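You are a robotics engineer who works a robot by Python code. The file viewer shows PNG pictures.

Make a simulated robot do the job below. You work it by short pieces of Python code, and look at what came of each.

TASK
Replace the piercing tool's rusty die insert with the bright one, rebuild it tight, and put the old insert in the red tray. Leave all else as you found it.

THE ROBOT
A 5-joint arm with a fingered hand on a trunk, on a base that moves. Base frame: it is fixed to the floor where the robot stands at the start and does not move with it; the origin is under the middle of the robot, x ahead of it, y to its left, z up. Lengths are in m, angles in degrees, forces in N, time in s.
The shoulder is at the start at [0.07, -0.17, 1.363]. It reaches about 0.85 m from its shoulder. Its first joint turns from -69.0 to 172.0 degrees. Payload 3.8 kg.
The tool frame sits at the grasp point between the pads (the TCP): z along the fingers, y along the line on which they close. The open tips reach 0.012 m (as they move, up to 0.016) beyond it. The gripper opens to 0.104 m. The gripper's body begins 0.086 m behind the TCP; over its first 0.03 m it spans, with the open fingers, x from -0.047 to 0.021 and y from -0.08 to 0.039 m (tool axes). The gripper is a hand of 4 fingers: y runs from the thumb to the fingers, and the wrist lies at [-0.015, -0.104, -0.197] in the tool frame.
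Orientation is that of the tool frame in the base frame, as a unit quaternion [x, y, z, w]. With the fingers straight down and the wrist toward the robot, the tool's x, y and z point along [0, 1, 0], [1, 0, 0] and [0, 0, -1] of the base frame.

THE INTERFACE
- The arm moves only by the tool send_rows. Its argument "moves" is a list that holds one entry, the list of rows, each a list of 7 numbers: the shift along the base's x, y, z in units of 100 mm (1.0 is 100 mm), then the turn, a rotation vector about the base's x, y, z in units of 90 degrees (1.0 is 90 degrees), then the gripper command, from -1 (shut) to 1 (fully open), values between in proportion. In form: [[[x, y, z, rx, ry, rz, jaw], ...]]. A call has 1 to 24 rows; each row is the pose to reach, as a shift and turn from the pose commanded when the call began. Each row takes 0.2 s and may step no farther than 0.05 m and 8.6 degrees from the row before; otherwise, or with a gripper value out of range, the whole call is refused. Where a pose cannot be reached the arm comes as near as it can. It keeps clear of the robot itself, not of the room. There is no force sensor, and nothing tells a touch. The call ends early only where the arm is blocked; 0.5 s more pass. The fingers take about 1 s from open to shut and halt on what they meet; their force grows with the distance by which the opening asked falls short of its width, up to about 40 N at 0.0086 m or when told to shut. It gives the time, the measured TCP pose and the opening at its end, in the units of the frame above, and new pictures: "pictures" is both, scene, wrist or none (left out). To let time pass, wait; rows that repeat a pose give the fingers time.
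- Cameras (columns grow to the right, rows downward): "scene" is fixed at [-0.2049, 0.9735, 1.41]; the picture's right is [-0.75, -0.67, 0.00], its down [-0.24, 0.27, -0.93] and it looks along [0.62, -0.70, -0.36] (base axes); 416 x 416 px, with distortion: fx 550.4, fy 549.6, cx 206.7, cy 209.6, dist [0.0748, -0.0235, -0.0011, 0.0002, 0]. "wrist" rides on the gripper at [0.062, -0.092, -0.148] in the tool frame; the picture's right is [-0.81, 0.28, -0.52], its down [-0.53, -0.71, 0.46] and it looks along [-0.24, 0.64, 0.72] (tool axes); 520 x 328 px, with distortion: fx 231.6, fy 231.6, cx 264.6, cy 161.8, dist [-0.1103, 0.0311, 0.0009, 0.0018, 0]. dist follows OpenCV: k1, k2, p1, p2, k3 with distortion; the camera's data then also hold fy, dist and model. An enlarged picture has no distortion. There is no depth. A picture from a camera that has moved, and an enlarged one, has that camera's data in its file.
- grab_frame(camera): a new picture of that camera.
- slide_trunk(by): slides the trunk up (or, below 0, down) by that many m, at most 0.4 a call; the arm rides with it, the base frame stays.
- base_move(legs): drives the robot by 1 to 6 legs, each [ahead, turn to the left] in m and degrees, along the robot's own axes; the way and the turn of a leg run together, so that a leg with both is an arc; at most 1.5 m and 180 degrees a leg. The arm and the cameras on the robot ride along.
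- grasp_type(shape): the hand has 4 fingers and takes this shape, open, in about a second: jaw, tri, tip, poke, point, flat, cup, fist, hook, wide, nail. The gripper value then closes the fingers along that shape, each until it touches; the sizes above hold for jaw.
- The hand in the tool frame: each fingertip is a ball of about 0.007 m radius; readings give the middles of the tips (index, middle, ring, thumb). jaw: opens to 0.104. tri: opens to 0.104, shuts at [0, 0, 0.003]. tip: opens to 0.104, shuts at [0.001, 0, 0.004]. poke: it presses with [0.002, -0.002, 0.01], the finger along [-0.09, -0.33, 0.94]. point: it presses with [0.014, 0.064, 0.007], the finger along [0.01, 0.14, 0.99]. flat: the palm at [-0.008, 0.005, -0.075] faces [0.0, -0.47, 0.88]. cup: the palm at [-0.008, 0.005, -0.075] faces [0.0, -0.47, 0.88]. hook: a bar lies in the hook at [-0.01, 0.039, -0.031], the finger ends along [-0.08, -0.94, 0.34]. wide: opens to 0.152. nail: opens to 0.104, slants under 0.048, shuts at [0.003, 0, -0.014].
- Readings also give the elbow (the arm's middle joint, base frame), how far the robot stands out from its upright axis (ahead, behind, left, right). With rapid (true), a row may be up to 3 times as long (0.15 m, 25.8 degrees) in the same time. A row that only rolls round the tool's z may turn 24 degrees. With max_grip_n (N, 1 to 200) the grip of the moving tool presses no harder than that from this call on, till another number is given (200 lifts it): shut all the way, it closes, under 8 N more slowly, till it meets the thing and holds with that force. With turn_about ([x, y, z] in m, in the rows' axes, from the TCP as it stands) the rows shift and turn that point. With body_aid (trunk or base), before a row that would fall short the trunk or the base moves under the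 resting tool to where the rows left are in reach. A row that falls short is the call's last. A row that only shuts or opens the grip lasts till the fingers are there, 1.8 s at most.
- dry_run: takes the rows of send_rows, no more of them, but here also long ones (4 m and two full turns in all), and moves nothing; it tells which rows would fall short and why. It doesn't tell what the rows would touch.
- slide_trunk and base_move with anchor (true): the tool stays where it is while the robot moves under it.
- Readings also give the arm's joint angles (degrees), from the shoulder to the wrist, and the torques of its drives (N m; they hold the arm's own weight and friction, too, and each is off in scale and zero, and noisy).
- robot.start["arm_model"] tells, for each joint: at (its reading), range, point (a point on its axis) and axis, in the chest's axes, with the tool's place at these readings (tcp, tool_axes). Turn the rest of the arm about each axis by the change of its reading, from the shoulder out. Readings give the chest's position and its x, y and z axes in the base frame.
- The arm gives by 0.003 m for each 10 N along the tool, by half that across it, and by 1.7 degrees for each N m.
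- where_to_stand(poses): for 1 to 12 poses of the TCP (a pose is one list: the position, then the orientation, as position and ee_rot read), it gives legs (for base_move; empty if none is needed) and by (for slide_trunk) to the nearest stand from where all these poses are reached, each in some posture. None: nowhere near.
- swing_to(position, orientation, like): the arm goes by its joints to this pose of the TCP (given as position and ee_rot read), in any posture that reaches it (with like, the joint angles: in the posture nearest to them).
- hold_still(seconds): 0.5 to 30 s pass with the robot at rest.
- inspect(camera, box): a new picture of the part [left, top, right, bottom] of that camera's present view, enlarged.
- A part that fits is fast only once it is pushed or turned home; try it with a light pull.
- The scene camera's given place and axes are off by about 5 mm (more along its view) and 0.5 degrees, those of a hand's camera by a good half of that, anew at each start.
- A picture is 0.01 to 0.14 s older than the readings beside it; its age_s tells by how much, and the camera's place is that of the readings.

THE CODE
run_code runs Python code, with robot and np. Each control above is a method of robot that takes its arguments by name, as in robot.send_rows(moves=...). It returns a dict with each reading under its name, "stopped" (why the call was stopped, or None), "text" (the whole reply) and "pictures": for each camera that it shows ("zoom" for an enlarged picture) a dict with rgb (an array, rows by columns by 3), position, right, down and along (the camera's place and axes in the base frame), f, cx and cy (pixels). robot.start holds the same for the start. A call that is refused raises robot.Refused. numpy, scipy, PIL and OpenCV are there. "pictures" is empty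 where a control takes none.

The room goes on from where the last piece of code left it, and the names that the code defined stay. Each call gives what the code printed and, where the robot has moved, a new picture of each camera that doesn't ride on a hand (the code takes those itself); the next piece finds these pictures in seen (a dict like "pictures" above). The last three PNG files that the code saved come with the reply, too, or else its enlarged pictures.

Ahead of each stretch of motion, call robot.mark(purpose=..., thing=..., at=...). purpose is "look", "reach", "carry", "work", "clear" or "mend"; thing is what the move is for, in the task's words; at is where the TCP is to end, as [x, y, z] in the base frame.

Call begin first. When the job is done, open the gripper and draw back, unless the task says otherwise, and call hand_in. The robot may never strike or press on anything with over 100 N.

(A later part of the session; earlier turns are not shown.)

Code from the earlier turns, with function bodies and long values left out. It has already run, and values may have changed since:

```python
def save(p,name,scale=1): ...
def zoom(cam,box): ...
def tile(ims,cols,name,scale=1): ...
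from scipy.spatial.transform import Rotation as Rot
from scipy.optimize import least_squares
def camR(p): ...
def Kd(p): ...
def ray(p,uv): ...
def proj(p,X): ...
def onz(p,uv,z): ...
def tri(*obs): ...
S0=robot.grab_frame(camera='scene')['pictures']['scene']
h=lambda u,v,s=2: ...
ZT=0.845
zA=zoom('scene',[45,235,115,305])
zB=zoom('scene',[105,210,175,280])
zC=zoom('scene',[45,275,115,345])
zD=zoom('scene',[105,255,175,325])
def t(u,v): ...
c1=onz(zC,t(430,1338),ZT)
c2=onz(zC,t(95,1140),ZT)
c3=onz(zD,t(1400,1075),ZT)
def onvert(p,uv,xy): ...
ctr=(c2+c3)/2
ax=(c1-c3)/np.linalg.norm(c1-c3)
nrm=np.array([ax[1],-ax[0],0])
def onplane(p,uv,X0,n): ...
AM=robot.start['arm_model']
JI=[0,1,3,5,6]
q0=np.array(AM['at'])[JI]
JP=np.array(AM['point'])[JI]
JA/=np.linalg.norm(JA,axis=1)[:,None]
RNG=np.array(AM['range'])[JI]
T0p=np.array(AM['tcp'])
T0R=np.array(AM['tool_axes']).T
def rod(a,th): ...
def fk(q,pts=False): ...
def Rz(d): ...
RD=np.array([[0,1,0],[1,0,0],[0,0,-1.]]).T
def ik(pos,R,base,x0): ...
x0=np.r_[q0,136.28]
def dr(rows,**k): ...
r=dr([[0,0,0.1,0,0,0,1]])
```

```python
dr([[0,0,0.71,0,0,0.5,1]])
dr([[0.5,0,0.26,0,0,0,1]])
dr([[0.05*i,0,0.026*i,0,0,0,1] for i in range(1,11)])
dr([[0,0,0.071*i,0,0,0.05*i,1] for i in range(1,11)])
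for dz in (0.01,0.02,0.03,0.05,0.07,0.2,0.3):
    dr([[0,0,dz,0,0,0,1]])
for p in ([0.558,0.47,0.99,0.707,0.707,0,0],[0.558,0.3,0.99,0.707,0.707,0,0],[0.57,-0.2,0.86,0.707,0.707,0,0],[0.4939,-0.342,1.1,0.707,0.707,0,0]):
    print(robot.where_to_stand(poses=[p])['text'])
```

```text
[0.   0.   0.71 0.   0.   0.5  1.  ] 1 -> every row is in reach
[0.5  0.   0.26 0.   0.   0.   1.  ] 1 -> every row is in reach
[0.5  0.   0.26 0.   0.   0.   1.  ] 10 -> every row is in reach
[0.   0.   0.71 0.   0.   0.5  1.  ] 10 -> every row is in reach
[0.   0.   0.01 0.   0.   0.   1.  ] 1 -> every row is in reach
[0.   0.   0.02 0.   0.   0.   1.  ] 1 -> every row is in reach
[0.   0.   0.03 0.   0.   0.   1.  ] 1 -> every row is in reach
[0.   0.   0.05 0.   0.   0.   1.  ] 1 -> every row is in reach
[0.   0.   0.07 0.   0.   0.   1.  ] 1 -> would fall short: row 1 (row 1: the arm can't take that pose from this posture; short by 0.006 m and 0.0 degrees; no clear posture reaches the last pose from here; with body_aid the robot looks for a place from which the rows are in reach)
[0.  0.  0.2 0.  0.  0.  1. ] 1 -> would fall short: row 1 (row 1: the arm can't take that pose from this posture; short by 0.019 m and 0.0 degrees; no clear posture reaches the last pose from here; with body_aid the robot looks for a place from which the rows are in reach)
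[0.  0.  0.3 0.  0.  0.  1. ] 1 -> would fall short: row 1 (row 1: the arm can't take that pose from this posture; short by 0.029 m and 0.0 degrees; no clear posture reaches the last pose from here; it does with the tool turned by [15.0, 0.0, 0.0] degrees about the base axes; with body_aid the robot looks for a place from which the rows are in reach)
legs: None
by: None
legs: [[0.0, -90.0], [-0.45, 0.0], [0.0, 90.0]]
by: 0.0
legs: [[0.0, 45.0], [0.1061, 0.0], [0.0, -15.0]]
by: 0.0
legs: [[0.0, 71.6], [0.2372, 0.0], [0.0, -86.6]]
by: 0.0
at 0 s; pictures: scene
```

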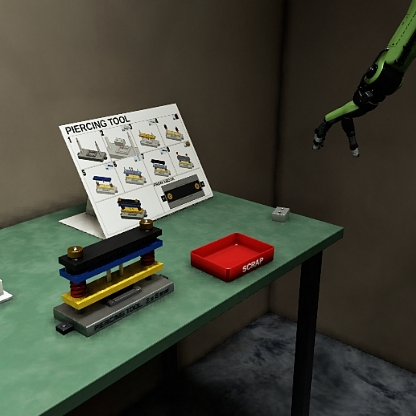

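```python
import time,datetime
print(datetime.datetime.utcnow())
SH=JP[1].copy()
wt=T0R.T@(JP[3]-T0p); at=T0R.T@JA[4]; print(wt,at)
# fast position IK for wrist point
def rodv(a,th,v):
    th=np.asarray(th)[...,None]
    return v*np.cos(th)+np.cross(a,v)*np.sin(th)+a*(v@a if v.ndim==1 else (v@a)[...,None])*(1-np.cos(th))
def wrap(d): return (d+180)%360-180
def solve_cs(A,B,C,sg):
    # A cos+B sin=C
    r=np.hypot(A,B); 
    with np.errstate(invalid='ignore'): return np.arctan2(B,A)+sg*np.arccos(C/r)
def wrist_ik(W,br):
    # W (...,3) chest frame; returns q1,q2,q4 (deg), n
    W=np.asarray(W,float);d=W-SH
    e=JP[2]-SH;f=JP[3]-JP[2];n0=JA[2]
    e=e-n0*(e@n0);f=f-n0*(f@n0)
    C=((d*d).sum(-1)-e@e-f@f)/2
    t4=solve_cs(e@f,e@np.cross(n0,f),C,+1)
    v=e+rodv(n0,t4,f)
    a2=JA[1];a1=JA[0]
    vp=(v@a2)[...,None]*a2
    t2=solve_cs((v-vp)@a1,np.cross(a2,v)@a1,d@a1-vp@a1,br)
    v2=rodv(a2,t2,v)
    pa=v2-(v2@a1)[...,None]*a1;pb=d-(d@a1)[...,None]*a1
    t1=np.arctan2(np.cross(pa,pb)@a1,(pa*pb).sum(-1))
    n=rodv(a1,t1,rodv(a2,t2,n0))
    q=np.stack([wrap(np.degrees(t1)+q0[0]-52)+52,wrap(np.degrees(t2)+q0[1]-62)+62,wrap(np.degrees(t4)+q0[2])],-1)
    return q,n,(t1,t2,t4)
for br in (1,-1): print(wrist_ik(JP[3],br)[:2])
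def arm_ik(p,R,br):
    W=p+R@wt;q,n,(t1,t2,t4)=wrist_ik(W,br)
    if np.isnan(q).any(): return None,np.nan
    a=R@at;err=np.degrees(np.arcsin(a@n))
    R3=rod(JA[0],t1)@rod(JA[1],t2)@rod(JA[2],t4)
    a0=R3@JA[4];t6=np.arctan2(np.cross(a0,a)@n,a0@a)
    R4=R3@rod(JA[3],t6);M=R4.T@R@T0R.T
    t7=Rot.from_matrix(M).as_rotvec()@JA[4]
    return np.r_[q,wrap(np.degrees(t6)+q0[3]),wrap(np.degrees(t7)+q0[4])],err
from scipy.optimize import brentq
def zsol(x,y,R,br,lim=True,zr=(-0.85,0.5)):
    zz=np.arange(zr[0],zr[1],0.01);W=np.c_[np.full_like(zz,x),np.full_like(zz,y),zz]+R@wt
    q,n,_=wrist_ik(W,br);g=n@(R@at);out=[]
    for i in np.where(g[:-1]*g[1:]<0)[0]:
        try: z=brentq(lambda z:wrist_ik(np.array([x,y,z])+R@wt,br)[1]@(R@at),zz[i],zz[i+1],xtol=1e-6)
        except Exception: continue
        qq,e=arm_ik(np.array([x,y,z]),R,br)
        if qq is None or abs(e)>0.1: continue
        if (not lim) or ((qq>=RNG[:,0])&(qq<=RNG[:,1])).all(): out.append((z,qq))
    return out
print(zsol(0.4932,-0.3417,RD,1),zsol(0.4932,-0.3417,RD,-1))
import matplotlib; print(matplotlib.__version__)
```

```text
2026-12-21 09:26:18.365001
[-0.015  -0.1045 -0.1973] [-0.      0.6018  0.7986]
(array([-53.    , 132.5376, 113.37  ]), array([0.5884, 0.6762, 0.4433]))
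(array([  6.3775,  47.4572, 113.37  ]), array([-0.082 , -0.676 ,  0.7324]))
[(-0.3345016528416495, array([-52.9986, 132.5336, 113.3622, -23.3506, 132.5404]))] []
Traceback (most recent call last):
  File "code10", line 53, in <module>
    import matplotlib; print(matplotlib.__version__)
    ^^^^^^^^^^^^^^^^^
ModuleNotFoundError: No module named 'matplotlib'
at 0 s; pictures: none, as the robot has not moved
```

```python
def Rt(yaw,pitch=0,roll=0):
    # pitch: about tool x (+: roll axis more vertical), roll: about tool y
    return Rz(yaw)@RD@Rot.from_euler('yx',[roll,pitch],degrees=True).as_matrix()
print(Rt(0,20)@at)
yaws=list(range(-90,181,15))
for br in (1,-1):
  print('branch',br); print('            '+''.join('%6d'%a for a in yaws))
  for x in (0.2,0.3,0.4,0.5,0.6,0.7):
    for y in (-0.7,-0.6,-0.5,-0.4,-0.3,-0.2,-0.1,0,0.1,0.2):
        s=''
        any_=False
        for a in yaws:
            o=zsol(x,y,Rt(a),br)
            if o: any_=True
            s+=('%5d'%round(o[0][0]*1000)+('*' if len(o)>1 else ' ')) if o else '    . '
        if any_: print('%5.2f %5.2f  '%(x,y)+s)
```

```text
[ 0.2924 -0.     -0.9563]
branch 1
               -90   -75   -60   -45   -30   -15     0    15    30    45    60    75    90   105   120   135   150   165   180
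 0.20 -0.30      .     .     .     .     .     .     .     .     .     .     .   227   194   169     .     .     .     .     . 
 0.20 -0.20      .     .     .     .     .     .     .     .     .     .   146   113    82    53    28     .     .     .     . 
 0.30 -0.70      .     .     .     .     .     .     .     .  -267     .     .     .     .     .     .     .     .     .     . 
 0.30 -0.60      .     .     .     .     .     .     .     .     .  -392  -364     .     .     .     .     .     .     .     . 
 0.30 -0.50      .     .     .     .     .     .     .     .     .     .  -436     .     .     .     .     .     .     .     . 
 0.30 -0.40      .     .     .     .     .     .     .     .     .     .  -453     .     .     .     .     .     .     .     . 
 0.30 -0.30      .     .     .     .     .     .     .     .     .  -431  -428  -424* -421*  142   138     .     .     .     . 
 0.30 -0.20      .     .     .     .     .     .     .     .     .     .  -347  -346* -339* -327* -316     .     .     .     . 
 0.40 -0.70      .     .     .     .  -367  -337  -291  -190*    .     .     .     .     .     .     .     .     .     .     . 
 0.40 -0.60      .     .     .     .  -421     .  -393  -369  -334  -289  -229     .     .     .     .     .     .     .     . 
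 0.40 -0.50      .     .     .     .  -431  -424  -421  -412  -396  -375  -351  -330  -319     .     .     .     .     .     . 
 0.40 -0.40      .     .     .     .     .  -401  -404  -406  -401  -391  -377* -363* -354  -357     .     .     .     .     . 
 0.40 -0.30      .     .     .     .     .  -374  -351  -356  -360  -358  -349  -336* -323* -317* -328     .     .     .     . 
 0.40 -0.20      .     .     .     .     .     .     .     .  -257  -253  -236  -185*    .     .     .     .     .     .     . 
 0.50 -0.70      .     .     .     .     .  -197     .     .     .     .     .     .     .     .     .     .     .     .     . 
 0.50 -0.60      .     .     .     .     .  -331  -292  -237     .     .     .     .     .     .     .     .     .     .     . 
 0.50 -0.50      .     .     .     .     .  -368  -341  -314  -279* -228* -113*    .     .     .     .     .     .     .     . 
 0.50 -0.40      .     .     .     .     .  -379  -342  -321  -299  -267* -222* -137*    .     .     .     .     .     .     . 
 0.50 -0.30      .     .     .     .     .     .  -321  -285  -258  -223  -149*    .     .     .     .     .     .     .     . 
 0.60 -0.60      .     .     .     .     .  -212     .     .     .     .     .     .     .     .     .     .     .     .     . 
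 0.60 -0.50      .     .     .     .     .  -306  -230  -121*    .     .     .     .     .     .     .     .     .     .     . 
 0.60 -0.40      .     .     .     .     .     .  -265  -186     .     .     .     .     .     .     .     .     .     .     . 
branch -1
               -90   -75   -60   -45   -30   -15     0    15    30    45    60    75    90   105   120   135   150   165   180
 0.20 -0.70      .     .     .  -502  -496  -474  -441  -398     .     .     .     .     .     .     .     .     .     .     . 
 0.20 -0.60   -664  -655  -532  -577  -569  -549  -526  -499  -471     .     .     .     .     .     .     .     .     .     . 
 0.20 -0.50   -579  -545     .     .  -663  -594  -564  -540  -518     .     .     .     .     .     .     .     .     .     . 
 0.20 -0.40   -466  -447     .     .     .  -646  -571  -543  -524     .     .     .     .     .     .     .     .     .     . 
 0.20 -0.30      .     .     .     .     .     .  -550  -505  -490     .     .     .     .     .     .     .     .     .     . 
 0.20 -0.20      .     .     .     .     .     .  -500     .     .     .     .     .     .     .     .     .     .     .     . 
 0.20 -0.10      .     .     .     .     .     .  -506     .     .     .     .     .     .     .     .     .     .     .     . 
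 0.20  0.00      .     .     .     .     .     .     .     .     .     .     .     .     .     .     .     .  -631     .     . 
 0.20  0.10      .     .     .     .     .     .     .     .     .     .     .     .     .     .     .     .  -720     .     . 
 0.30 -0.60   -638  -659     .     .  -483  -481     .     .     .     .     .     .     .     .     .     .     .     .     . 
 0.30 -0.50   -564  -569  -587  -661  -489  -500  -496     .     .     .     .     .     .     .     .     .     .     .     . 
 0.30 -0.40   -436  -452  -472  -496  -584* -474  -481     .     .     .     .     .     .     .     .     .     .     .     . 
 0.30 -0.30      .     .     .     .  -422  -788* -403     .     .     .     .     .     .     .     .     .     .     .     . 
 0.30  0.00      .     .     .     .     .     .     .     .     .     .     .     .     .     .     .     .     .  -688     . 
 0.40 -0.70    -32    16    52    74    81    64     .     .     .     .     .     .     .     .     .     .     .     .     . 
 0.40 -0.60   -567  -611     .     .     .     .     .     .     .     .     .     .     .     .     .     .     .     .     . 
 0.40 -0.50   -494  -533  -587     .     .     .     .     .     .     .     .     .     .     .     .     .     .     .     . 
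 0.40 -0.40      .  -385  -453  -529  -707     .     .     .     .     .     .     .     .     .     .     .     .     .     . 
 0.40 -0.30      .     .     .     .  -458     .     .     .     .     .     .     .     .     .     .     .     .     .     . 
 0.40 -0.10      .     .     .     .     .     .     .  -342     .     .     .     .     .     .     .     .     .     .     . 
 0.50 -0.70      .  -105   -35     2     .     .     .     .     .     .     .     .     .     .     .     .     .     .     . 
 0.50 -0.60   -401* -506     .    70   108   122     .     .     .     .     .     .     .     .     .     .     .     .     . 
 0.50 -0.50      .  -420  -526     .     .     .     .     .     .     .     .     .     .     .     .     .     .     .     . 
 0.50 -0.40      .     .  -341  -493     .     .     .     .     .     .     .     .     .     .     .     .     .     .     . 
 0.50 -0.30      .     .     .     .  -422     .     .     .     .     .     .     .     .     .     .     .     .     .  -500 
 0.50  0.00      .     .     .     .     .     .     .     .  -453     .     .     .     .     .     .     .     .     .  -456 
 0.60 -0.60      .     .  -414*  -33    15     .     .     .     .     .     .     .     .     .     .     .     .     .     . 
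 0.60 -0.50      .     .  -328*  -22    70   119     .     .     .     .     .     .     .     .     .     .     .     .     . 
 0.60 -0.40      .     .     .  -352*    .     .     .     .     .     .     .     .     .     .     .     .     .     .     . 
 0.60  0.00      .     .     .     .     .     .     .     .  -284*    .     .     .     .     .     .     .     .     .     . 
 0.70 -0.50      .     .     .     .   -76     .     .     .     .     .     .     .     .     .     .     .     .     .     . 
 0.70 -0.40      .     .     .     .  -451*   49     .     .     .     .     .     .     .     .     .     .     .     .     . 
 0.70 -0.30      .     .     .     .     .     3     .     .     .     .     .     .     .     .     .     .     .     .     . 
 0.70  0.00      .     .     .     .     .     .     .     6     .     .     .     .     .     .     .     .     .     .     . 
 0.70  0.10      .     .     .     .     .     .     .     .  -418*    .     .     .     .     .     .     .     .     .     .
at 0 s; pictures: none, as the robot has not moved
```

```python
def zs_vec(x,y,Rs,z0=-0.37,br=1):
    # Newton on z for many poses; returns z and joints
    Rs=np.asarray(Rs);n=len(Rs);x=np.broadcast_to(x,(n,));y=np.broadcast_to(y,(n,))
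    a=Rs@at;off=Rs@wt
    zz=np.arange(-0.56,-0.15,0.005)
    W=np.stack([x[:,None]+0*zz,y[:,None]+0*zz,zz+0*x[:,None]],-1)+off[:,None,:]
    q,nn,_=wrist_ik(W,br);g=(nn*a[:,None,:]).sum(-1)
    Z=np.full(n,np.nan);Q=np.full((n,5),np.nan)
    for k in range(n):
        idx=np.where(g[k,:-1]*g[k,1:]<0)[0]
        for i in idx:
            z=zz[i]-g[k,i]*(zz[i+1]-zz[i])/(g[k,i+1]-g[k,i])
            qq,e=arm_ik(np.array([x[k],y[k],z]),Rs[k],br)
            if qq is not None and abs(e)<0.3 and ((qq>=RNG[:,0]+1)&(qq<=RNG[:,1]-1)).all(): Z[k]=z;Q[k]=qq;break
    return Z,Q
yaws=np.arange(-20,141,10)
print('            '+''.join('%6d'%a for a in yaws))
Rs=[Rt(a) for a in yaws]
for x in (0.28,0.31,0.34,0.37,0.40,0.43,0.46):
    for y in (-0.28,-0.32,-0.36,-0.40,-0.44,-0.48,-0.52,-0.56,-0.60):
        Z,Q=zs_vec(x,y,Rs)
        print('%5.2f %5.2f  '%(x,y)+''.join('%5d '%round(z*1000) if z==z else '    . ' for z in Z))
print('room corner',onz(S0,(270,312),0),onz(S0,(415,372),0),onz(S0,(150,385),0))
for nm,p,pts in [('black',zA,[(299,307),(299,365),(135,227),(138,283)]),('blue',zA,[(314,432),(316,491),(146,346),(149,403)]),('yellow',zC,[(336,1001),(337,1059),(171,910),(174,966)])]:
    # near corner: solve width w and height
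    def f(v):
        L,w,z1,z2=v
        A=ctr+ax*L;out=[]
        for X,uv in zip([A-nrm*w/2,A-nrm*w/2,A+nrm*w/2,A+nrm*w/2],pts):
            X=X.copy();X[2]=z1 if len(out)%2==0 else z2
            out.append(proj(p,X)-np.array(t(*uv)))
        return np.concatenate(out)
    s=least_squares(f,[0.1,0.04,0.95,0.94]);print(nm,s.x,np.abs(s.fun).max())
```

```text
-20   -10     0    10    20    30    40    50    60    70    80    90   100   110   120   130   140
 0.28 -0.28      .     .     .     .     .     .     .     .  -429  -427  -425     .     .     .     .     .     . 
 0.28 -0.32      .     .     .     .     .     .     .     .     .     .     .     .     .     .     .     .     . 
 0.28 -0.36      .     .     .     .     .     .     .     .     .     .     .     .     .     .     .     .     . 
 0.28 -0.40      .     .     .     .     .     .     .     .     .     .     .     .     .     .     .     .     . 
 0.28 -0.44      .     .     .     .     .     .     .     .     .     .     .     .     .     .     .     .     . 
 0.28 -0.48      .     .     .     .     .     .     .     .     .     .     .     .     .     .     .     .     . 
 0.28 -0.52      .     .     .     .     .     .     .     .     .     .     .     .     .     .     .     .     . 
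 0.28 -0.56      .     .     .     .     .     .     .     .  -415     .     .     .     .     .     .     .     . 
 0.28 -0.60      .     .     .     .     .     .     .     .  -379     .     .     .     .     .     .     .     . 
 0.31 -0.28      .     .     .     .     .     .     .  -413  -412  -409  -406  -404  -403     .     .     .     . 
 0.31 -0.32      .     .     .     .     .     .     .     .  -431  -427  -424     .     .     .     .     .     . 
 0.31 -0.36      .     .     .     .     .     .     .     .  -443  -438     .     .     .     .     .     .     . 
 0.31 -0.40      .     .     .     .     .     .     .     .  -447  -442     .     .     .     .     .     .     . 
 0.31 -0.44      .     .     .     .     .     .     .     .  -445     .     .     .     .     .     .     .     . 
 0.31 -0.48      .     .     .     .     .     .     .     .  -437     .     .     .     .     .     .     .     . 
 0.31 -0.52      .     .     .     .     .     .  -445     .  -420     .     .     .     .     .     .     .     . 
 0.31 -0.56      .     .     .     .     .     .     .  -409  -395     .     .     .     .     .     .     .     . 
 0.31 -0.60      .     .     .     .     .     .     .  -374  -355     .     .     .     .     .     .     .     . 
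 0.34 -0.28      .     .  -353  -369  -381  -389  -392  -393  -391  -387  -383  -379  -377  -379     .     .     . 
 0.34 -0.32   -372  -378     .     .     .     .  -417  -415  -411  -406  -402  -399  -399     .     .     .     . 
 0.34 -0.36   -399     .     .     .     .     .     .  -428  -423  -417  -413  -411     .     .     .     .     . 
 0.34 -0.40      .     .     .     .     .     .     .  -435  -427  -421  -416     .     .     .     .     .     . 
 0.34 -0.44      .     .     .     .     .     .     .  -434  -425  -417     .     .     .     .     .     .     . 
 0.34 -0.48      .     .     .     .     .     .     .  -426  -416  -407     .     .     .     .     .     .     . 
 0.34 -0.52      .     .     .     .     .     .     .  -411  -398  -387     .     .     .     .     .     .     . 
 0.34 -0.56      .     .     .     .     .     .     .  -386  -370  -355     .     .     .     .     .     .     . 
 0.34 -0.60      .     .     .     .     .     .  -370  -348  -325  -304     .     .     .     .     .     .     . 
 0.37 -0.28      .  -348  -345  -353  -362  -368  -370  -370  -366  -360  -354  -348  -344  -344  -351     .     . 
 0.37 -0.32   -380  -370  -376  -385  -392  -395  -395  -392  -387  -381  -375  -371  -370  -373     .     .     . 
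 0.37 -0.36   -393  -395     .  -411     .  -414  -411  -406  -399  -393  -387  -383  -384     .     .     .     . 
 0.37 -0.40   -411     .     .     .     .     .  -419  -412  -404  -396  -390  -387     .     .     .     .     . 
 0.37 -0.44   -428     .     .     .     .     .  -421  -411  -401  -392  -385     .     .     .     .     .     . 
 0.37 -0.48      .     .     .     .     .  -426  -415  -403  -391  -380  -372     .     .     .     .     .     . 
 0.37 -0.52      .     .     .     .     .     .  -401  -386  -371  -358  -348     .     .     .     .     .     . 
 0.37 -0.56      .     .     .     .     .  -396  -378  -359  -339  -322  -308     .     .     .     .     .     . 
 0.37 -0.60      .     .     .     .  -387  -365  -341  -315  -286  -256  -225     .     .     .     .     .     . 
 0.40 -0.28      .  -355  -339  -339  -343  -346  -346  -342  -336  -327  -317  -306  -298  -296  -303     .     . 
 0.40 -0.32      .  -367  -363  -367  -371  -372  -371  -366  -359  -351  -342  -335  -332  -335  -346     .     . 
 0.40 -0.36   -394  -384  -386  -390  -392  -391  -387  -380  -372  -363  -355  -350  -349  -354     .     .     . 
 0.40 -0.40   -404  -401  -404  -406  -405  -401  -395  -386  -377  -367  -359  -354  -354     .     .     .     . 
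 0.40 -0.44   -415  -414  -416  -415  -411  -405  -396  -385  -373  -362  -353  -348     .     .     .     .     . 
 0.40 -0.48   -422  -422  -421  -418  -411  -401  -389  -375  -361  -348  -337  -332     .     .     .     .     . 
 0.40 -0.52   -425  -423  -419  -413  -402  -389  -374  -356  -339  -322  -309  -301     .     .     .     .     . 
 0.40 -0.56   -422  -418  -410  -400  -386  -368  -348  -325  -301  -277  -256  -240     .     .     .     .     . 
 0.40 -0.60   -413  -404  -393  -378  -358  -334  -305  -271  -229     .     .     .     .     .     .     .     . 
 0.43 -0.28      .  -362  -333  -324  -322  -321  -317  -309  -298  -284  -266  -245  -225  -212     .     .     . 
 0.43 -0.32      .  -366  -352  -349  -349  -347  -342  -335  -324  -312  -299  -287  -279  -281  -294     .     . 
 0.43 -0.36      .  -376  -370  -369  -368  -365  -359  -350  -339  -327  -315  -306  -303  -308  -324     .     . 
 0.43 -0.40   -401  -388  -385  -384  -381  -375  -367  -356  -343  -331  -319  -311  -310  -318     .     .     . 
 0.43 -0.44   -406  -398  -395  -392  -386  -378  -367  -354  -339  -325  -312  -304  -304     .     .     .     . 
 0.43 -0.48   -409  -403  -398  -393  -384  -373  -359  -342  -325  -307  -293  -283  -283     .     .     .     . 
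 0.43 -0.52   -409  -402  -396  -387  -375  -360  -341  -320  -297  -275  -254  -239  -236     .     .     .     . 
 0.43 -0.56   -404  -395  -385  -373  -356  -336  -311  -282  -248  -207     .     .     .     .     .     .     . 
 0.43 -0.60   -392  -380  -366  -348  -325  -296  -258  -203     .     .     .     .     .     .     .     .     . 
 0.46 -0.28      .     .  -327  -309  -299  -291  -281  -267  -247  -218  -165     .     .     .     .     .     . 
 0.46 -0.32      .  -366  -342  -331  -325  -318  -309  -297  -280  -260  -235  -207  -179  -170  -203     .     . 
 0.46 -0.36      .  -370  -356  -349  -343  -336  -326  -313  -297  -279  -259  -242  -232  -238  -261     .     . 
 0.46 -0.40   -400  -377  -367  -361  -354  -346  -334  -319  -302  -284  -265  -251  -246  -255  -279     .     . 
 0.46 -0.44   -399  -383  -374  -367  -359  -347  -333  -316  -296  -276  -256  -241  -237  -249     .     .     . 
 0.46 -0.48   -398  -385  -376  -367  -355  -341  -323  -302  -278  -252  -227  -207  -200  -214     .     .     . 
 0.46 -0.52   -394  -382  -371  -359  -344  -325  -302  -274  -241  -200     .     .     .     .     .     .     . 
 0.46 -0.56   -386  -372  -359  -343  -322  -296  -263  -220     .     .     .     .     .     .     .     .     . 
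 0.46 -0.60   -372  -355  -337  -315  -285  -246  -181     .     .     .     .     .     .     .     .     .     . 
room corner [ 1.0946 -0.9372  0.    ] [ 0.4057 -0.9598  0.    ] [ 1.1325 -0.194   0.    ]
black [0.1039 0.0474 0.9774 0.9664] 1.6349100153780114
blue [0.1037 0.0491 0.9536 0.9422] 1.0836158271661134
yellow [0.1041 0.0486 0.9013 0.8897] 1.4335770441403497
at 0 s; pictures: none, as the robot has not moved
```

```python
for x,y in [(0.40,-0.44),(0.42,-0.44),(0.44,-0.44),(0.42,-0.36),(0.42,-0.52)]:
    for a in (-15,0,20,60,80,90,100):
        o=zsol(x,y,Rt(a),1,lim=False,zr=(-0.56,-0.15))
        print(x,y,a,[(round(z,3),np.round(q)) for z,q in o])
def gfun(p,R):
    q,n,_=wrist_ik(p+R@wt,1); return np.degrees(np.arcsin(n@(R@at)))
print('tilt needed')
for x,y,z in [(0.40,-0.44,-0.41),(0.40,-0.44,-0.39),(0.41,-0.44,-0.38),(0.42,-0.44,-0.36),(0.43,-0.44,-0.35),(0.42,-0.40,-0.36)]:
    print(x,y,z)
    for a in range(-30,121,15):
        p=np.array([x,y,z])
        def f(v): return [gfun(p,Rt(a,v[0],v[1]))*30,v[0]*2,v[1]]
        s=least_squares(f,[0,0]);q,e=arm_ik(p,Rt(a,*s.x),1)
        print('  ',a,np.round(s.x,1),np.round(q),round(e,2),'' if ((q>=RNG[:,0])&(q<=RNG[:,1])).all() else 'LIM')
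zl=zoom('scene',[280,230,350,300]);save(zl,'a.png',2)
```

```text
0.4 -0.44 -15 [(-0.414, array([-56., 105., 111., -30., 117.]))]
0.4 -0.44 0 [(-0.416, array([-53., 100., 106., -16., 100.]))]
0.4 -0.44 20 [(-0.411, array([-53., 100.,  99.,   3.,  84.]))]
0.4 -0.44 60 [(-0.373, array([-56., 111.,  85.,  39.,  61.]))]
0.4 -0.44 80 [(-0.353, array([-59., 118.,  78.,  54.,  48.]))]
0.4 -0.44 90 [(-0.348, array([-62., 122.,  75.,  60.,  41.]))]
0.4 -0.44 100 [(-0.349, array([-65., 126.,  72.,  65.,  34.]))]
0.42 -0.44 -15 [(-0.405, array([-57., 110., 109., -29., 122.]))]
0.42 -0.44 0 [(-0.402, array([-53., 104., 105., -15., 104.]))]
0.42 -0.44 20 [(-0.395, array([-52., 104.,  98.,   4.,  88.]))]
0.42 -0.44 60 [(-0.351, array([-54., 114.,  83.,  41.,  64.]))]
0.42 -0.44 80 [(-0.327, array([-57., 120.,  76.,  57.,  51.]))]
0.42 -0.44 90 [(-0.32, array([-60., 124.,  73.,  64.,  44.]))]
0.42 -0.44 100 [(-0.321, array([-63., 128.,  69.,  69.,  37.]))]
0.44 -0.44 -15 [(-0.396, array([-58., 115., 107., -27., 127.]))]
0.44 -0.44 0 [(-0.388, array([-53., 109., 104., -14., 109.]))]
0.44 -0.44 20 [(-0.377, array([-51., 108.,  97.,   6.,  92.]))]
0.44 -0.44 60 [(-0.326, array([-52., 116.,  82.,  44.,  67.]))]
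0.44 -0.44 80 [(-0.296, array([-54., 123.,  74.,  61.,  54.]))]
0.44 -0.44 90 [(-0.286, array([-57., 126.,  70.,  68.,  47.]))]
0.44 -0.44 100 [(-0.285, array([-60., 129.,  66.,  74.,  40.]))]
0.42 -0.36 -15 [(-0.385, array([-60., 124., 122., -43., 136.]))]
0.42 -0.36 0 [(-0.375, array([-53., 113., 120., -30., 113.]))]
0.42 -0.36 20 [(-0.376, array([-50., 109., 113., -11.,  94.]))]
0.42 -0.36 60 [(-0.351, array([-51., 117.,  99.,  27.,  68.]))]
0.42 -0.36 80 [(-0.33, array([-53., 124.,  93.,  43.,  56.]))]
0.42 -0.36 90 [(-0.322, array([-55., 127.,  89.,  50.,  50.]))]
0.42 -0.36 100 [(-0.32, array([-57., 131.,  86.,  56.,  43.]))]
0.42 -0.52 -15 [(-0.411, array([-56., 104.,  94., -13., 116.]))]
0.42 -0.52 0 [(-0.403, array([-53., 101.,  89.,   1., 101.]))]
0.42 -0.52 20 [(-0.384, array([-52., 102.,  82.,  21.,  86.]))]
0.42 -0.52 60 [(-0.312, array([-55., 113.,  65.,  59.,  63.]))]
0.42 -0.52 80 [(-0.275, array([-58., 119.,  56.,  77.,  50.]))]
0.42 -0.52 90 [(-0.263, array([-61., 122.,  51.,  84.,  42.]))]
0.42 -0.52 100 [(-0.262, array([-66., 126.,  47.,  90.,  34.]))]
tilt needed
0.4 -0.44 -0.41
   -30 [-2.2  2.7] [-60. 109. 114. -42. 135.] -0.01 
   -15 [-1.3 -1.3] [-55. 103. 112. -33. 115.] -0.01 
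   0 [-1.4 -6.5] [-52.  99. 111. -26.  95.] -0.01 
   15 [-0.2  4.2] [-52. 100.  98.   5.  90.] -0.0 
   30 [ 0.5 -4. ] [-53. 101.  98.   7.  75.] 0.01 
   45 [  2.5 -10.7] [-54. 103.  98.  10.  60.] 0.02 
   60 [  6.6 -13.4] [-57. 108.  95.  16.  49.] 0.04 
   75 [ 10.5 -10.5] [-62. 116.  90.  26.  43.] 0.05 
   90 [11.8 -5. ] [-67. 124.  83.  38.  37.] 0.05 LIM
   105 [10.   1.4] [-73. 132.  74.  51.  31.] 0.05 LIM
   120 [5.  4.5] [-80. 137.  65.  64.  21.] 0.02 LIM
0.4 -0.44 -0.39
   -30 [-7.2  0.5] [-54. 103. 119. -50. 126.] -0.02 
Traceback (most recent call last):
  File "code13", line 13, in <module>
    s=least_squares(f,[0,0]);q,e=arm_ik(p,Rt(a,*s.x),1)
ValueError: Residuals are not finite in the initial point.
at 0 s; pictures: none, as the robot has not moved
```

```python
LOG=[]
def upd(r):
    global ST
    ST=r; LOG.append({k:v for k,v in r.items() if k not in('pictures','text')}); return r
def show(r=None):
    r=r or ST
    print('t',r['time'],'stopped',r['stopped'],'p',r['position'],'rot',r['ee_rot'],'open',r['opening'],'q',r['joint angles'],'chest',r['chest position'],'base',r['robot x, y, heading'])
robot.mark(purpose='reach',thing='brass nut of the piercing tool',at=[0.559,0.299,1.06])
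r=upd(robot.send_rows(moves=[[[0,0,0.1*i,0,0,0,1] for i in range(1,5)]]));print(r['text'])
```

```text
time: 0.7
position: [0.4934, -0.3414, 1.0309]
ee_rot: [0.706, 0.708, 0.002, 0.0]
opening: 0.1037
shape: jaw
fingertips: [[0.0055, 0.0586, 0.0029], [-0.0106, 0.06, 0.0038], [-0.028, 0.0591, 0.0], [-0.0004, -0.0593, 0.0024]]
joint angles: [-52.7, 132.5, 0.0, 113.4, 0.0, -23.2, 132.5]
joint torques: [15.89, 6.89, -0.05, -2.46, -0.03, -0.51, 0.15]
elbow: [0.2701, -0.4175, 1.4796]
out of reach, approached as far as the arm can: row 1 (row 1: the arm can't take that pose from this posture; short by 0.009 m and 0.0 degrees)
joints allow a turn about the tool's z of: [0.0, 0.0]
trunk travel left (down, up): [-0.815, 0.125]
robot x, y, heading: [-0.0006, 0.0015, 0.1]
stands out: [0.57, 0.272, 0.309, 0.496]
chest position: [0.0008, -0.0005, 1.3628]
chest axes: [[1.0, 0.0, 0.0], [0.0, 1.0, 0.0002], [0.0, -0.0002, 1.0]]
at 1 s; pictures: scene
```

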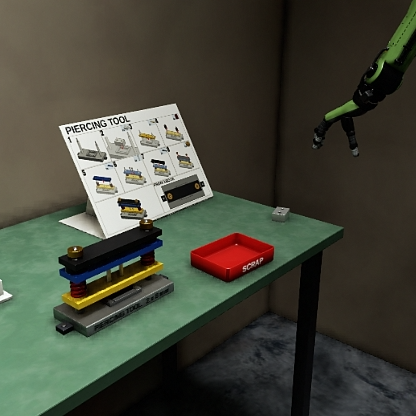

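```python
def decomp(R):
    # R = Rz(yaw) RD Rx(pitch) Ry(roll)
    y=R[:,1];yaw=np.degrees(np.arctan2(y[1],y[0]))
    M=RD.T@Rz(-yaw)@R; roll,pitch,_=Rot.from_matrix(M).as_euler('yxz',degrees=True)
    return yaw,pitch,roll
print(decomp(Rt(30,5,-7)))
def ik_tilt(p,yaw,qi,wp=2.,wr=1.,t0=(0,0),gp=np.zeros(3)):
    def f(q):
        P,R=fk(q);a,b,c=decomp(R)
        return np.r_[(P+R@gp-p)*1e4,wrap(a-yaw)*10,(b-t0[0])*wp*0.3,(c-t0[1])*wr*0.3]
    s=least_squares(f,np.clip(qi,RNG[:,0]+2.01,RNG[:,1]-2.01),bounds=(RNG[:,0]+2,RNG[:,1]-2),xtol=1e-6,ftol=1e-6,max_nfev=40)
    P,R=fk(s.x);return s.x,decomp(R),np.linalg.norm(P+R@gp-p)
t0_=time.time()
for p in [(0.40,-0.44,-0.41),(0.41,-0.44,-0.40),(0.42,-0.44,-0.39),(0.42,-0.44,-0.37),(0.40,-0.40,-0.39),(0.40,-0.36,-0.38),(0.39,-0.44,-0.40),(0.37,-0.44,-0.41)]:
    q=np.array([-54,105,98,5,88.]);s=''
    for a in range(-30,111,10):
        q,d,e=ik_tilt(np.array(p),a,q); s+=' %d:(%.0f,%.0f)%s'%(a,d[1],d[2],'!' if e>5e-4 or abs(d[0]-a)>0.5 else '')
    print(p,s)
print(time.time()-t0_)
def get_cmd():
    F=[]
    for k in range(10):
        d=(k-4.5)*0.0001
        r=robot.dry_run(moves=[[[d*10,d*10,d*10,0,0,0,1]]])
        F.append(np.array(r['fingertips at the last pose, as now bent (base frame)'])-d)
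    F=np.mean(F,0);L=np.array(ST['fingertips'])
    R,_=Rot.align_vectors(F-F.mean(0),L-L.mean(0));R=R.as_matrix()
    return F.mean(0)-R@L.mean(0),R
t0_=time.time();p,R=get_cmd();print(p,decomp(R),time.time()-t0_)
print(fk(np.array(ST['joint angles'])[JI])[0]+ST['chest position'])
```

```text
(np.float64(29.999999999999996), np.float64(5.000000000000007), np.float64(-7.0))
(0.4, -0.44, -0.41)  -30:(10,35) -20:(5,28) -10:(2,20) 0:(0,14) 10:(-0,7) 20:(-0,1) 30:(0,-4) 40:(2,-9) 50:(4,-12) 60:(7,-13) 70:(9,-12) 80:(11,-9) 90:(11,-11) 100:(12,-16) 110:(13,-22)
(0.41, -0.44, -0.4)  -30:(10,37) -20:(5,29) -10:(2,22) 0:(0,15) 10:(-0,9) 20:(-0,3) 30:(0,-3) 40:(1,-7) 50:(3,-11) 60:(6,-13) 70:(9,-12) 80:(11,-9) 90:(11,-9) 100:(11,-14) 110:(12,-20)
(0.42, -0.44, -0.39)  -30:(10,38) -20:(4,30) -10:(1,23) 0:(0,16) 10:(-0,9) 20:(-0,4) 30:(0,-2) 40:(1,-6) 50:(3,-10) 60:(5,-12) 70:(8,-12) 80:(10,-10) 90:(11,-8) 100:(11,-12) 110:(12,-18)
(0.42, -0.44, -0.37)  -30:(16,51) -20:(7,42) -10:(3,33) 0:(1,26) 10:(-0,19) 20:(-1,13) 30:(-1,7) 40:(-0,3) 50:(0,-2) 60:(2,-5) 70:(3,-8) 80:(5,-8) 90:(7,-6) 100:(7,-8) 110:(7,-14)
(0.4, -0.4, -0.39)  -30:(18,50) -20:(9,42) -10:(4,34) 0:(1,26) 10:(0,19) 20:(-1,13) 30:(-1,8) 40:(-0,3) 50:(0,-2) 60:(2,-5) 70:(3,-8) 80:(5,-8) 90:(7,-6) 100:(6,-7) 110:(6,-13)
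(0.4, -0.36, -0.38)  -30:(22,54) -20:(11,47) -10:(5,38) 0:(2,29) 10:(0,22) 20:(-1,16) 30:(-1,10) 40:(-1,5) 50:(-0,0) 60:(1,-4) 70:(2,-6) 80:(4,-7) 90:(6,-6) 100:(6,-3) 110:(5,-5)
(0.39, -0.44, -0.4)  -30:(17,47) -20:(8,40) -10:(4,32) 0:(1,25) 10:(0,18) 20:(-0,12) 30:(-1,7) 40:(-0,2) 50:(0,-2) 60:(2,-6) 70:(4,-8) 80:(6,-8) 90:(7,-8) 100:(6,-14) 110:(8,-21)
(0.37, -0.44, -0.41)  -30:(19,50) -20:(9,44) -10:(4,35) 0:(2,28) 10:(0,21) 20:(-0,15) 30:(-1,10) 40:(-1,5) 50:(-0,0) 60:(1,-3) 70:(2,-6) 80:(4,-6) 90:(4,-9) 100:(5,-16) 110:(6,-24)
6.130601644515991
[ 0.4934 -0.3414  1.0294] (np.float64(-0.0707808512099819), np.float64(0.08000553457651371), np.float64(0.11734964929651691)) 1.1688008308410645
[ 0.4951 -0.3416  1.0302]
at 1 s; pictures: scene
```

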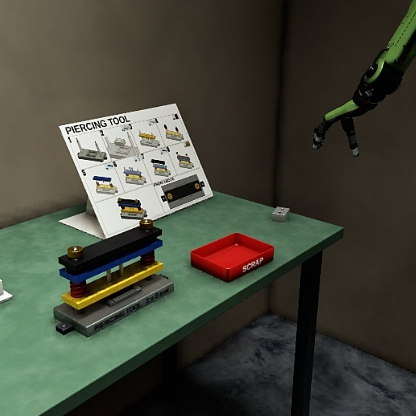

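```python
zl=zoom('scene',[280,230,350,300]);save(zl,'a.png',2)
img=S0['rgb'].astype(int)
print(img[380,285:325].sum(1))
for uv in [(294.5,380),(312.5,380)]:
    o,v=ray(S0,uv)
    # intersect with diagonal x-0.414 = y+0.258
    s=((o[1]+0.258)-(o[0]-0.414))/(v[0]-v[1]);print(o+s*v)
def opt_stroke(a0,a1,ymax,p0,n=7,wvar=1.0):
    A=np.linspace(a0,a1,n);Q=[]
    for a in A:
        Z,Qq=zs_vec(p0[0],p0[1],[Rt(a)])
        Q.append(Qq[0] if Z[0]==Z[0] else np.array([-55,105+a*0.2,105-a*0.3,-15+a*0.85,105-a*0.7]))
    def f(v):
        p=v[:3];out=[];T=[]
        for k,a in enumerate(A):
            P,R=fk(v[3+5*k:8+5*k]);y,b,c=decomp(R);T.append((2*b,c))
            out+=list((P-p)*3e3)+[wrap(y-a)*10]
        T=np.array(T);return np.r_[out,T.ravel()*0.3,(T-T.mean(0)).ravel()*0.3*wvar]
    lo=np.r_[0.2,-0.7,-0.6,np.tile(RNG[:,0]+2,n)];hi=np.r_[0.7,ymax,0,np.tile(RNG[:,1]-2,n)]
    s=least_squares(f,np.clip(np.r_[p0,np.ravel(Q)],lo+1e-4,hi-1e-4),bounds=(lo,hi),x_scale=np.r_[[0.01]*3,np.ones(5*n)],max_nfev=60)
    Q=s.x[3:].reshape(n,5);print((a0,a1),s.x[:3],round(s.cost,1),' '.join('%d:(%.1f,%.1f)'%decomp(fk(q)[1]) for q in Q),'q1',Q[:,0].min().round(),'q2',Q[:,1].min().round())
    return s.x[:3],Q
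for a0,a1,p0 in [(-30,30,(0.40,-0.44,-0.41)),(-20,40,(0.41,-0.44,-0.40)),(-30,45,(0.41,-0.44,-0.40)),(50,110,(0.43,-0.44,-0.33)),(60,120,(0.45,-0.44,-0.28)),(50,125,(0.45,-0.44,-0.28)),(45,135,(0.46,-0.44,-0.26))]:
    opt_stroke(a0,a1,-0.43,p0)
```

```text
[188 182 164 156 153 156 159 179  31   1  10   9  11   7  14  14  12  16
  15  18  27  30  24  23  26  20  49 176 152 143 130 113  94  86  96 101
 106 121 126 129]
[ 0.4874 -0.1846  0.3677]
[ 0.45   -0.222   0.3658]
(-30, 30) [ 0.3902 -0.43   -0.4185] 7.1 -29:(-0.7,1.3) -20:(0.9,-0.4) -9:(0.5,0.8) 0:(-0.3,-2.2) 10:(0.1,5.4) 19:(0.1,-0.3) 29:(0.6,-5.5) q1 -63.0 q2 98.0
(-20, 40) [ 0.3886 -0.43   -0.4182] 14.8 -20:(0.7,-0.7) -9:(0.3,-0.3) 0:(-0.3,-3.7) 10:(0.3,7.2) 20:(0.1,1.5) 29:(0.5,-3.8) 39:(1.4,-8.4) q1 -60.0 q2 98.0
(-30, 45) [ 0.3819 -0.43   -0.4221] 21.6 -29:(-0.2,0.8) -17:(1.2,0.6) -5:(-0.1,-2.2) 7:(0.7,10.1) 20:(0.2,2.9) 32:(0.6,-3.6) 44:(1.8,-9.3) q1 -63.0 q2 96.0
(50, 110) [ 0.4407 -0.43   -0.3054] 12.4 50:(-1.0,8.8) 60:(-0.6,4.9) 70:(0.0,1.6) 79:(0.9,-0.6) 89:(1.8,-1.3) 100:(2.0,-0.5) 109:(1.0,-1.4) q1 -64.0 q2 116.0
(60, 120) [ 0.4675 -0.43   -0.2454] 7.1 60:(-1.1,6.2) 70:(-0.5,2.6) 79:(0.3,-0.1) 89:(1.3,-1.4) 100:(1.7,-1.0) 110:(1.1,0.2) 119:(-0.8,-1.3) q1 -64.0 q2 122.0
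(50, 125) [ 0.4799 -0.43   -0.2218] 16.4 50:(-1.1,9.8) 62:(-0.6,4.5) 74:(0.4,0.3) 87:(1.7,-1.9) 100:(2.7,-1.4) 112:(1.7,0.5) 124:(-0.7,-2.9) q1 -64.0 q2 122.0
(45, 135) [ 0.4984 -0.43   -0.1571] 28.7 45:(-1.0,12.3) 60:(-0.5,5.2) 74:(0.7,-0.4) 89:(2.6,-3.1) 105:(3.7,-1.4) 120:(1.5,0.9) 134:(-1.1,-6.3) q1 -64.0 q2 126.0
at 1 s; pictures: a.png
```

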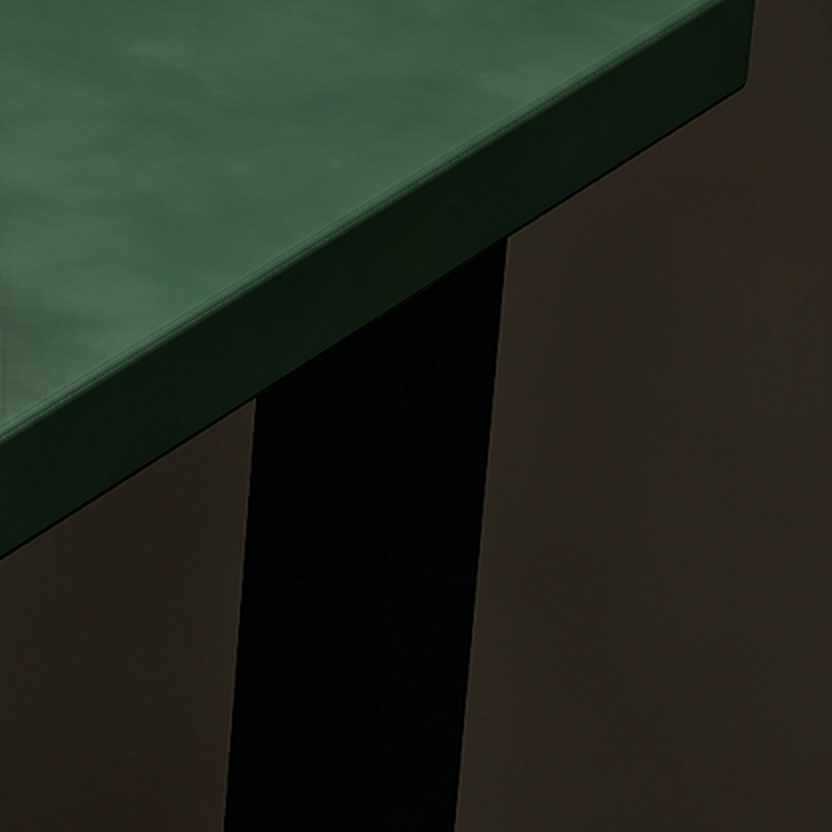

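```python
robot.mark(purpose='reach',thing='left brass nut of the piercing tool',at=[0.47,0.49,1.10])
r=upd(robot.slide_trunk(by=0.07));show()
r=upd(robot.base_move(legs=[[0.196,90],[-0.125,0]]));print(r['text'])
W1=robot.grab_frame(camera='wrist')['pictures']['wrist'];save(W1,'a.png',2)
```

```text
t 2.1 stopped None p [0.4935, -0.3431, 1.0989] rot [0.707, 0.707, 0.002, 0.0] open 0.1037 q [-52.8, 132.3, 0.0, 113.4, 0.0, -23.2, 132.4] chest [0.0004, -0.0006, 1.4334] base [-0.0006, 0.0015, 0.1]
time: 7.8
position: [0.4819, 0.4852, 1.0989]
ee_rot: [0.013, 1.0, 0.001, -0.002]
opening: 0.1037
shape: jaw
fingertips: [[0.0055, 0.0586, 0.0029], [-0.0106, 0.06, 0.0038], [-0.028, 0.0591, 0.0], [-0.0004, -0.0593, 0.0024]]
joint angles: [-52.8, 132.5, 0.0, 113.3, 0.0, -23.2, 132.5]
joint torques: [16.17, 6.11, -0.57, -2.58, -0.01, -0.6, 0.1]
elbow: [0.5569, 0.258, 1.5474]
trunk travel left (down, up): [-0.886, 0.054]
robot x, y, heading: [0.1268, -0.0014, 88.4]
stands out: [0.571, 0.272, 0.309, 0.496]
chest position: [0.1272, 0.0012, 1.4337]
chest axes: [[0.0275, 0.9996, -0.001], [-0.9996, 0.0275, 0.0001], [0.0001, 0.001, 1.0]]
at 8 s; pictures: scene, a.png
```

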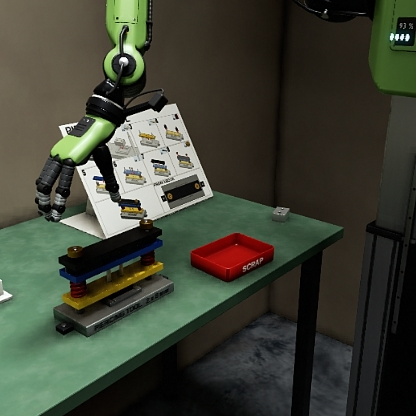

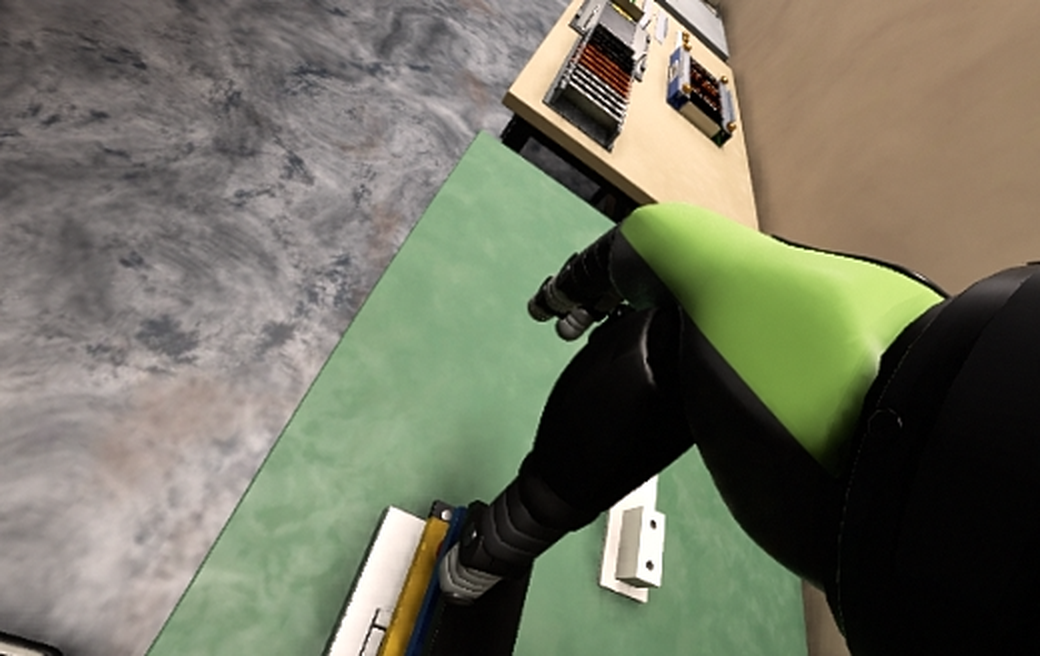

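```python
z1=zoom('wrist',[260,220,380,310]);save(z1,'a.png',2)
z2=zoom('wrist',[150,235,290,328]);save(z2,'b.png',2)
z3=zoom('scene',[25,130,135,240]);save(z3,'c.png',2)
for uv in [(484,132),(150,650),(615,222),(805,580),(808,650)]:
    print(onz(W1,h(*uv),ZT))
F=np.array(ST['position'])+np.array(ST['fingertips'])@Rot.from_quat(ST['ee_rot']).as_matrix().T
print(proj(z3,F)*2)
```

```text
[0.3893 1.0321 0.845 ]
[0.3942 0.3548 0.845 ]
[0.6447 1.0431 0.845 ]
[1.0677 0.6187 0.845 ]
[1.0607 0.5313 0.845 ]
[[256.4356 670.7973]
 [206.7058 656.6933]
 [162.1491 617.062 ]
 [703.9963 516.9584]]
at 8 s; pictures: a.png, b.png, c.png
```

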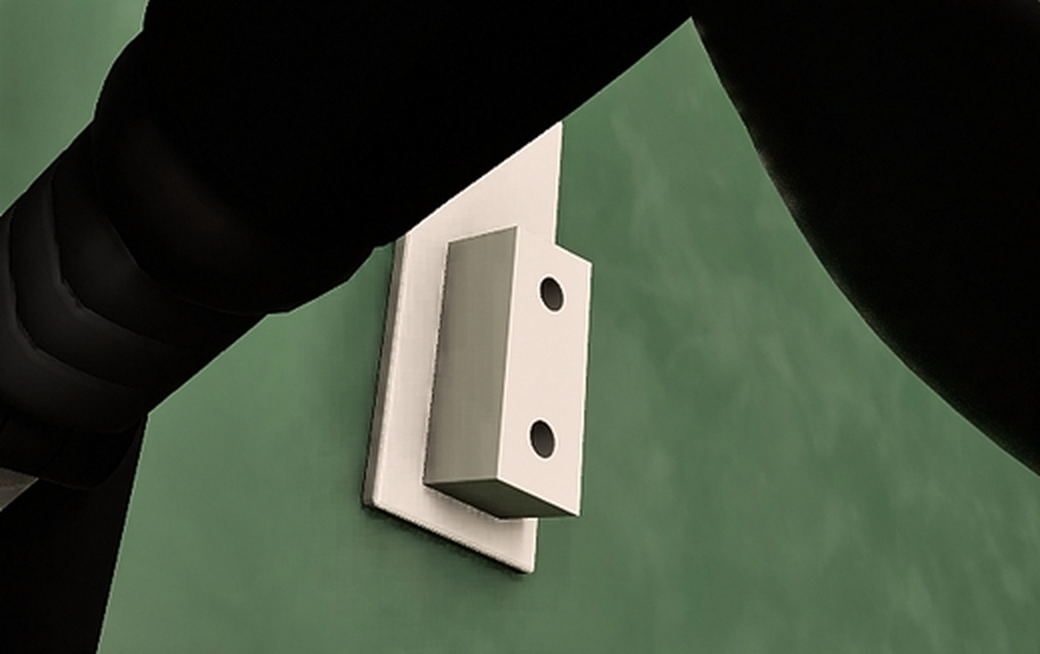

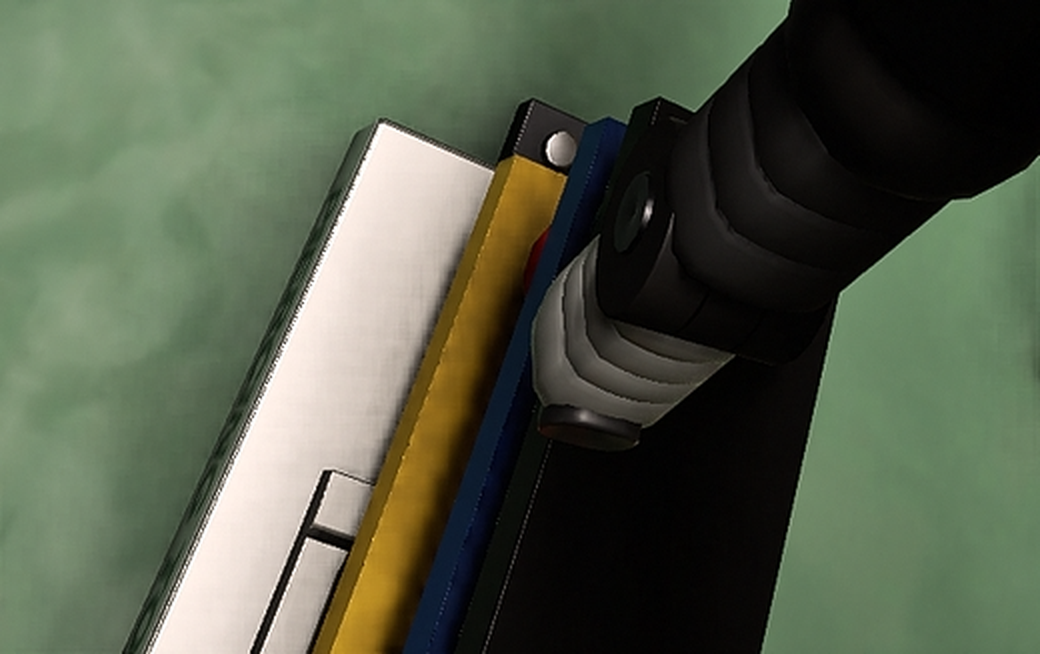

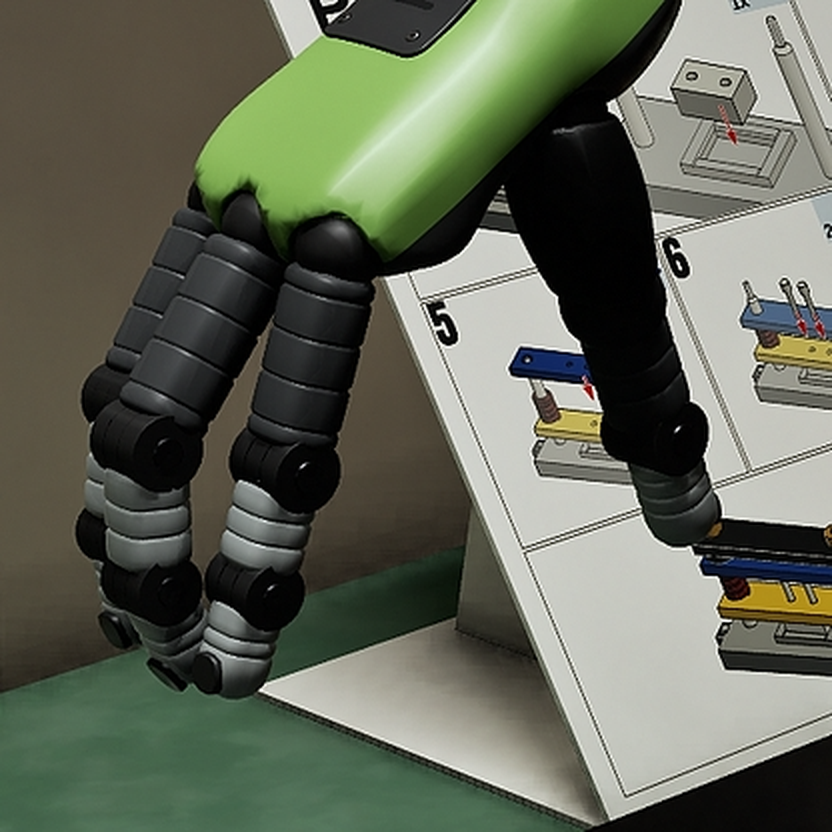

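```python
zW=zoom('scene',[0,260,60,320])
com=[('basetop',(zC,t(422,1233)),(z2,h(381,121))),('bolt',(zC,t(193,1205)),(z2,h(559,149))),('yel',(zC,t(336,1001)),(z2,h(515,155))),('blue',(zA,t(314,432)),(z2,h(611,118))),('black',(zA,t(299,307)),(z2,h(661,97))),('frame',(zC,t(657,997)),(z2,h(329,471))),('white',(zW,h(131,366,1.5)),(z1,h(373,503))),('whiteblk',(zW,h(22,208,1.5)),(z1,h(498,479)))]
for nm,a,b in com: print(nm,*tri(a,b))
print({k:v for k,v in W1.items() if k!='rgb'})
print(onz(S0,(10,416),0.87),onz(S0,(344,228),0.87))
```

```text
basetop [0.4965 0.4936 0.871 ] [0.0052156896838344855, 0.005215689683834618]
bolt [0.5452 0.5077 0.8619] [0.005290817265147684, 0.005290817265147444]
yel [0.5216 0.4901 0.9051] [0.005097398127048359, 0.005097398127048141]
blue [0.5223 0.4901 0.9564] [0.004426126636378969, 0.004426126636378825]
black [0.5226 0.4904 0.98  ] [0.004636751601817413, 0.004636751601817647]
frame [0.5163 0.4246 0.8796] [0.005783004120021041, 0.005783004120021265]
white [0.719  0.5089 0.8543] [0.004770770779161617, 0.004770770779161414]
whiteblk [0.7348 0.5187 0.8866] [0.004204713300646496, 0.004204713300646602]
{'position': array([0.4168, 0.395 , 1.2475]), 'right': array([0.8187, 0.2517, 0.5162]), 'down': array([ 0.5121, -0.7268, -0.4577]), 'along': array([ 0.26 ,  0.639, -0.724]), 'f': 231.6, 'cx': 264.6, 'cy': 161.8, 'fy': 231.6, 'dist': array([-0.1103,  0.0311,  0.0009,  0.0018,  0.    ]), 'model': 'radial', 'age_s': 0.033}
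[0.4044 0.6955 0.87  ] [ 0.3865 -0.2038  0.87  ]
at 8 s; pictures: 087_zoom.png
```

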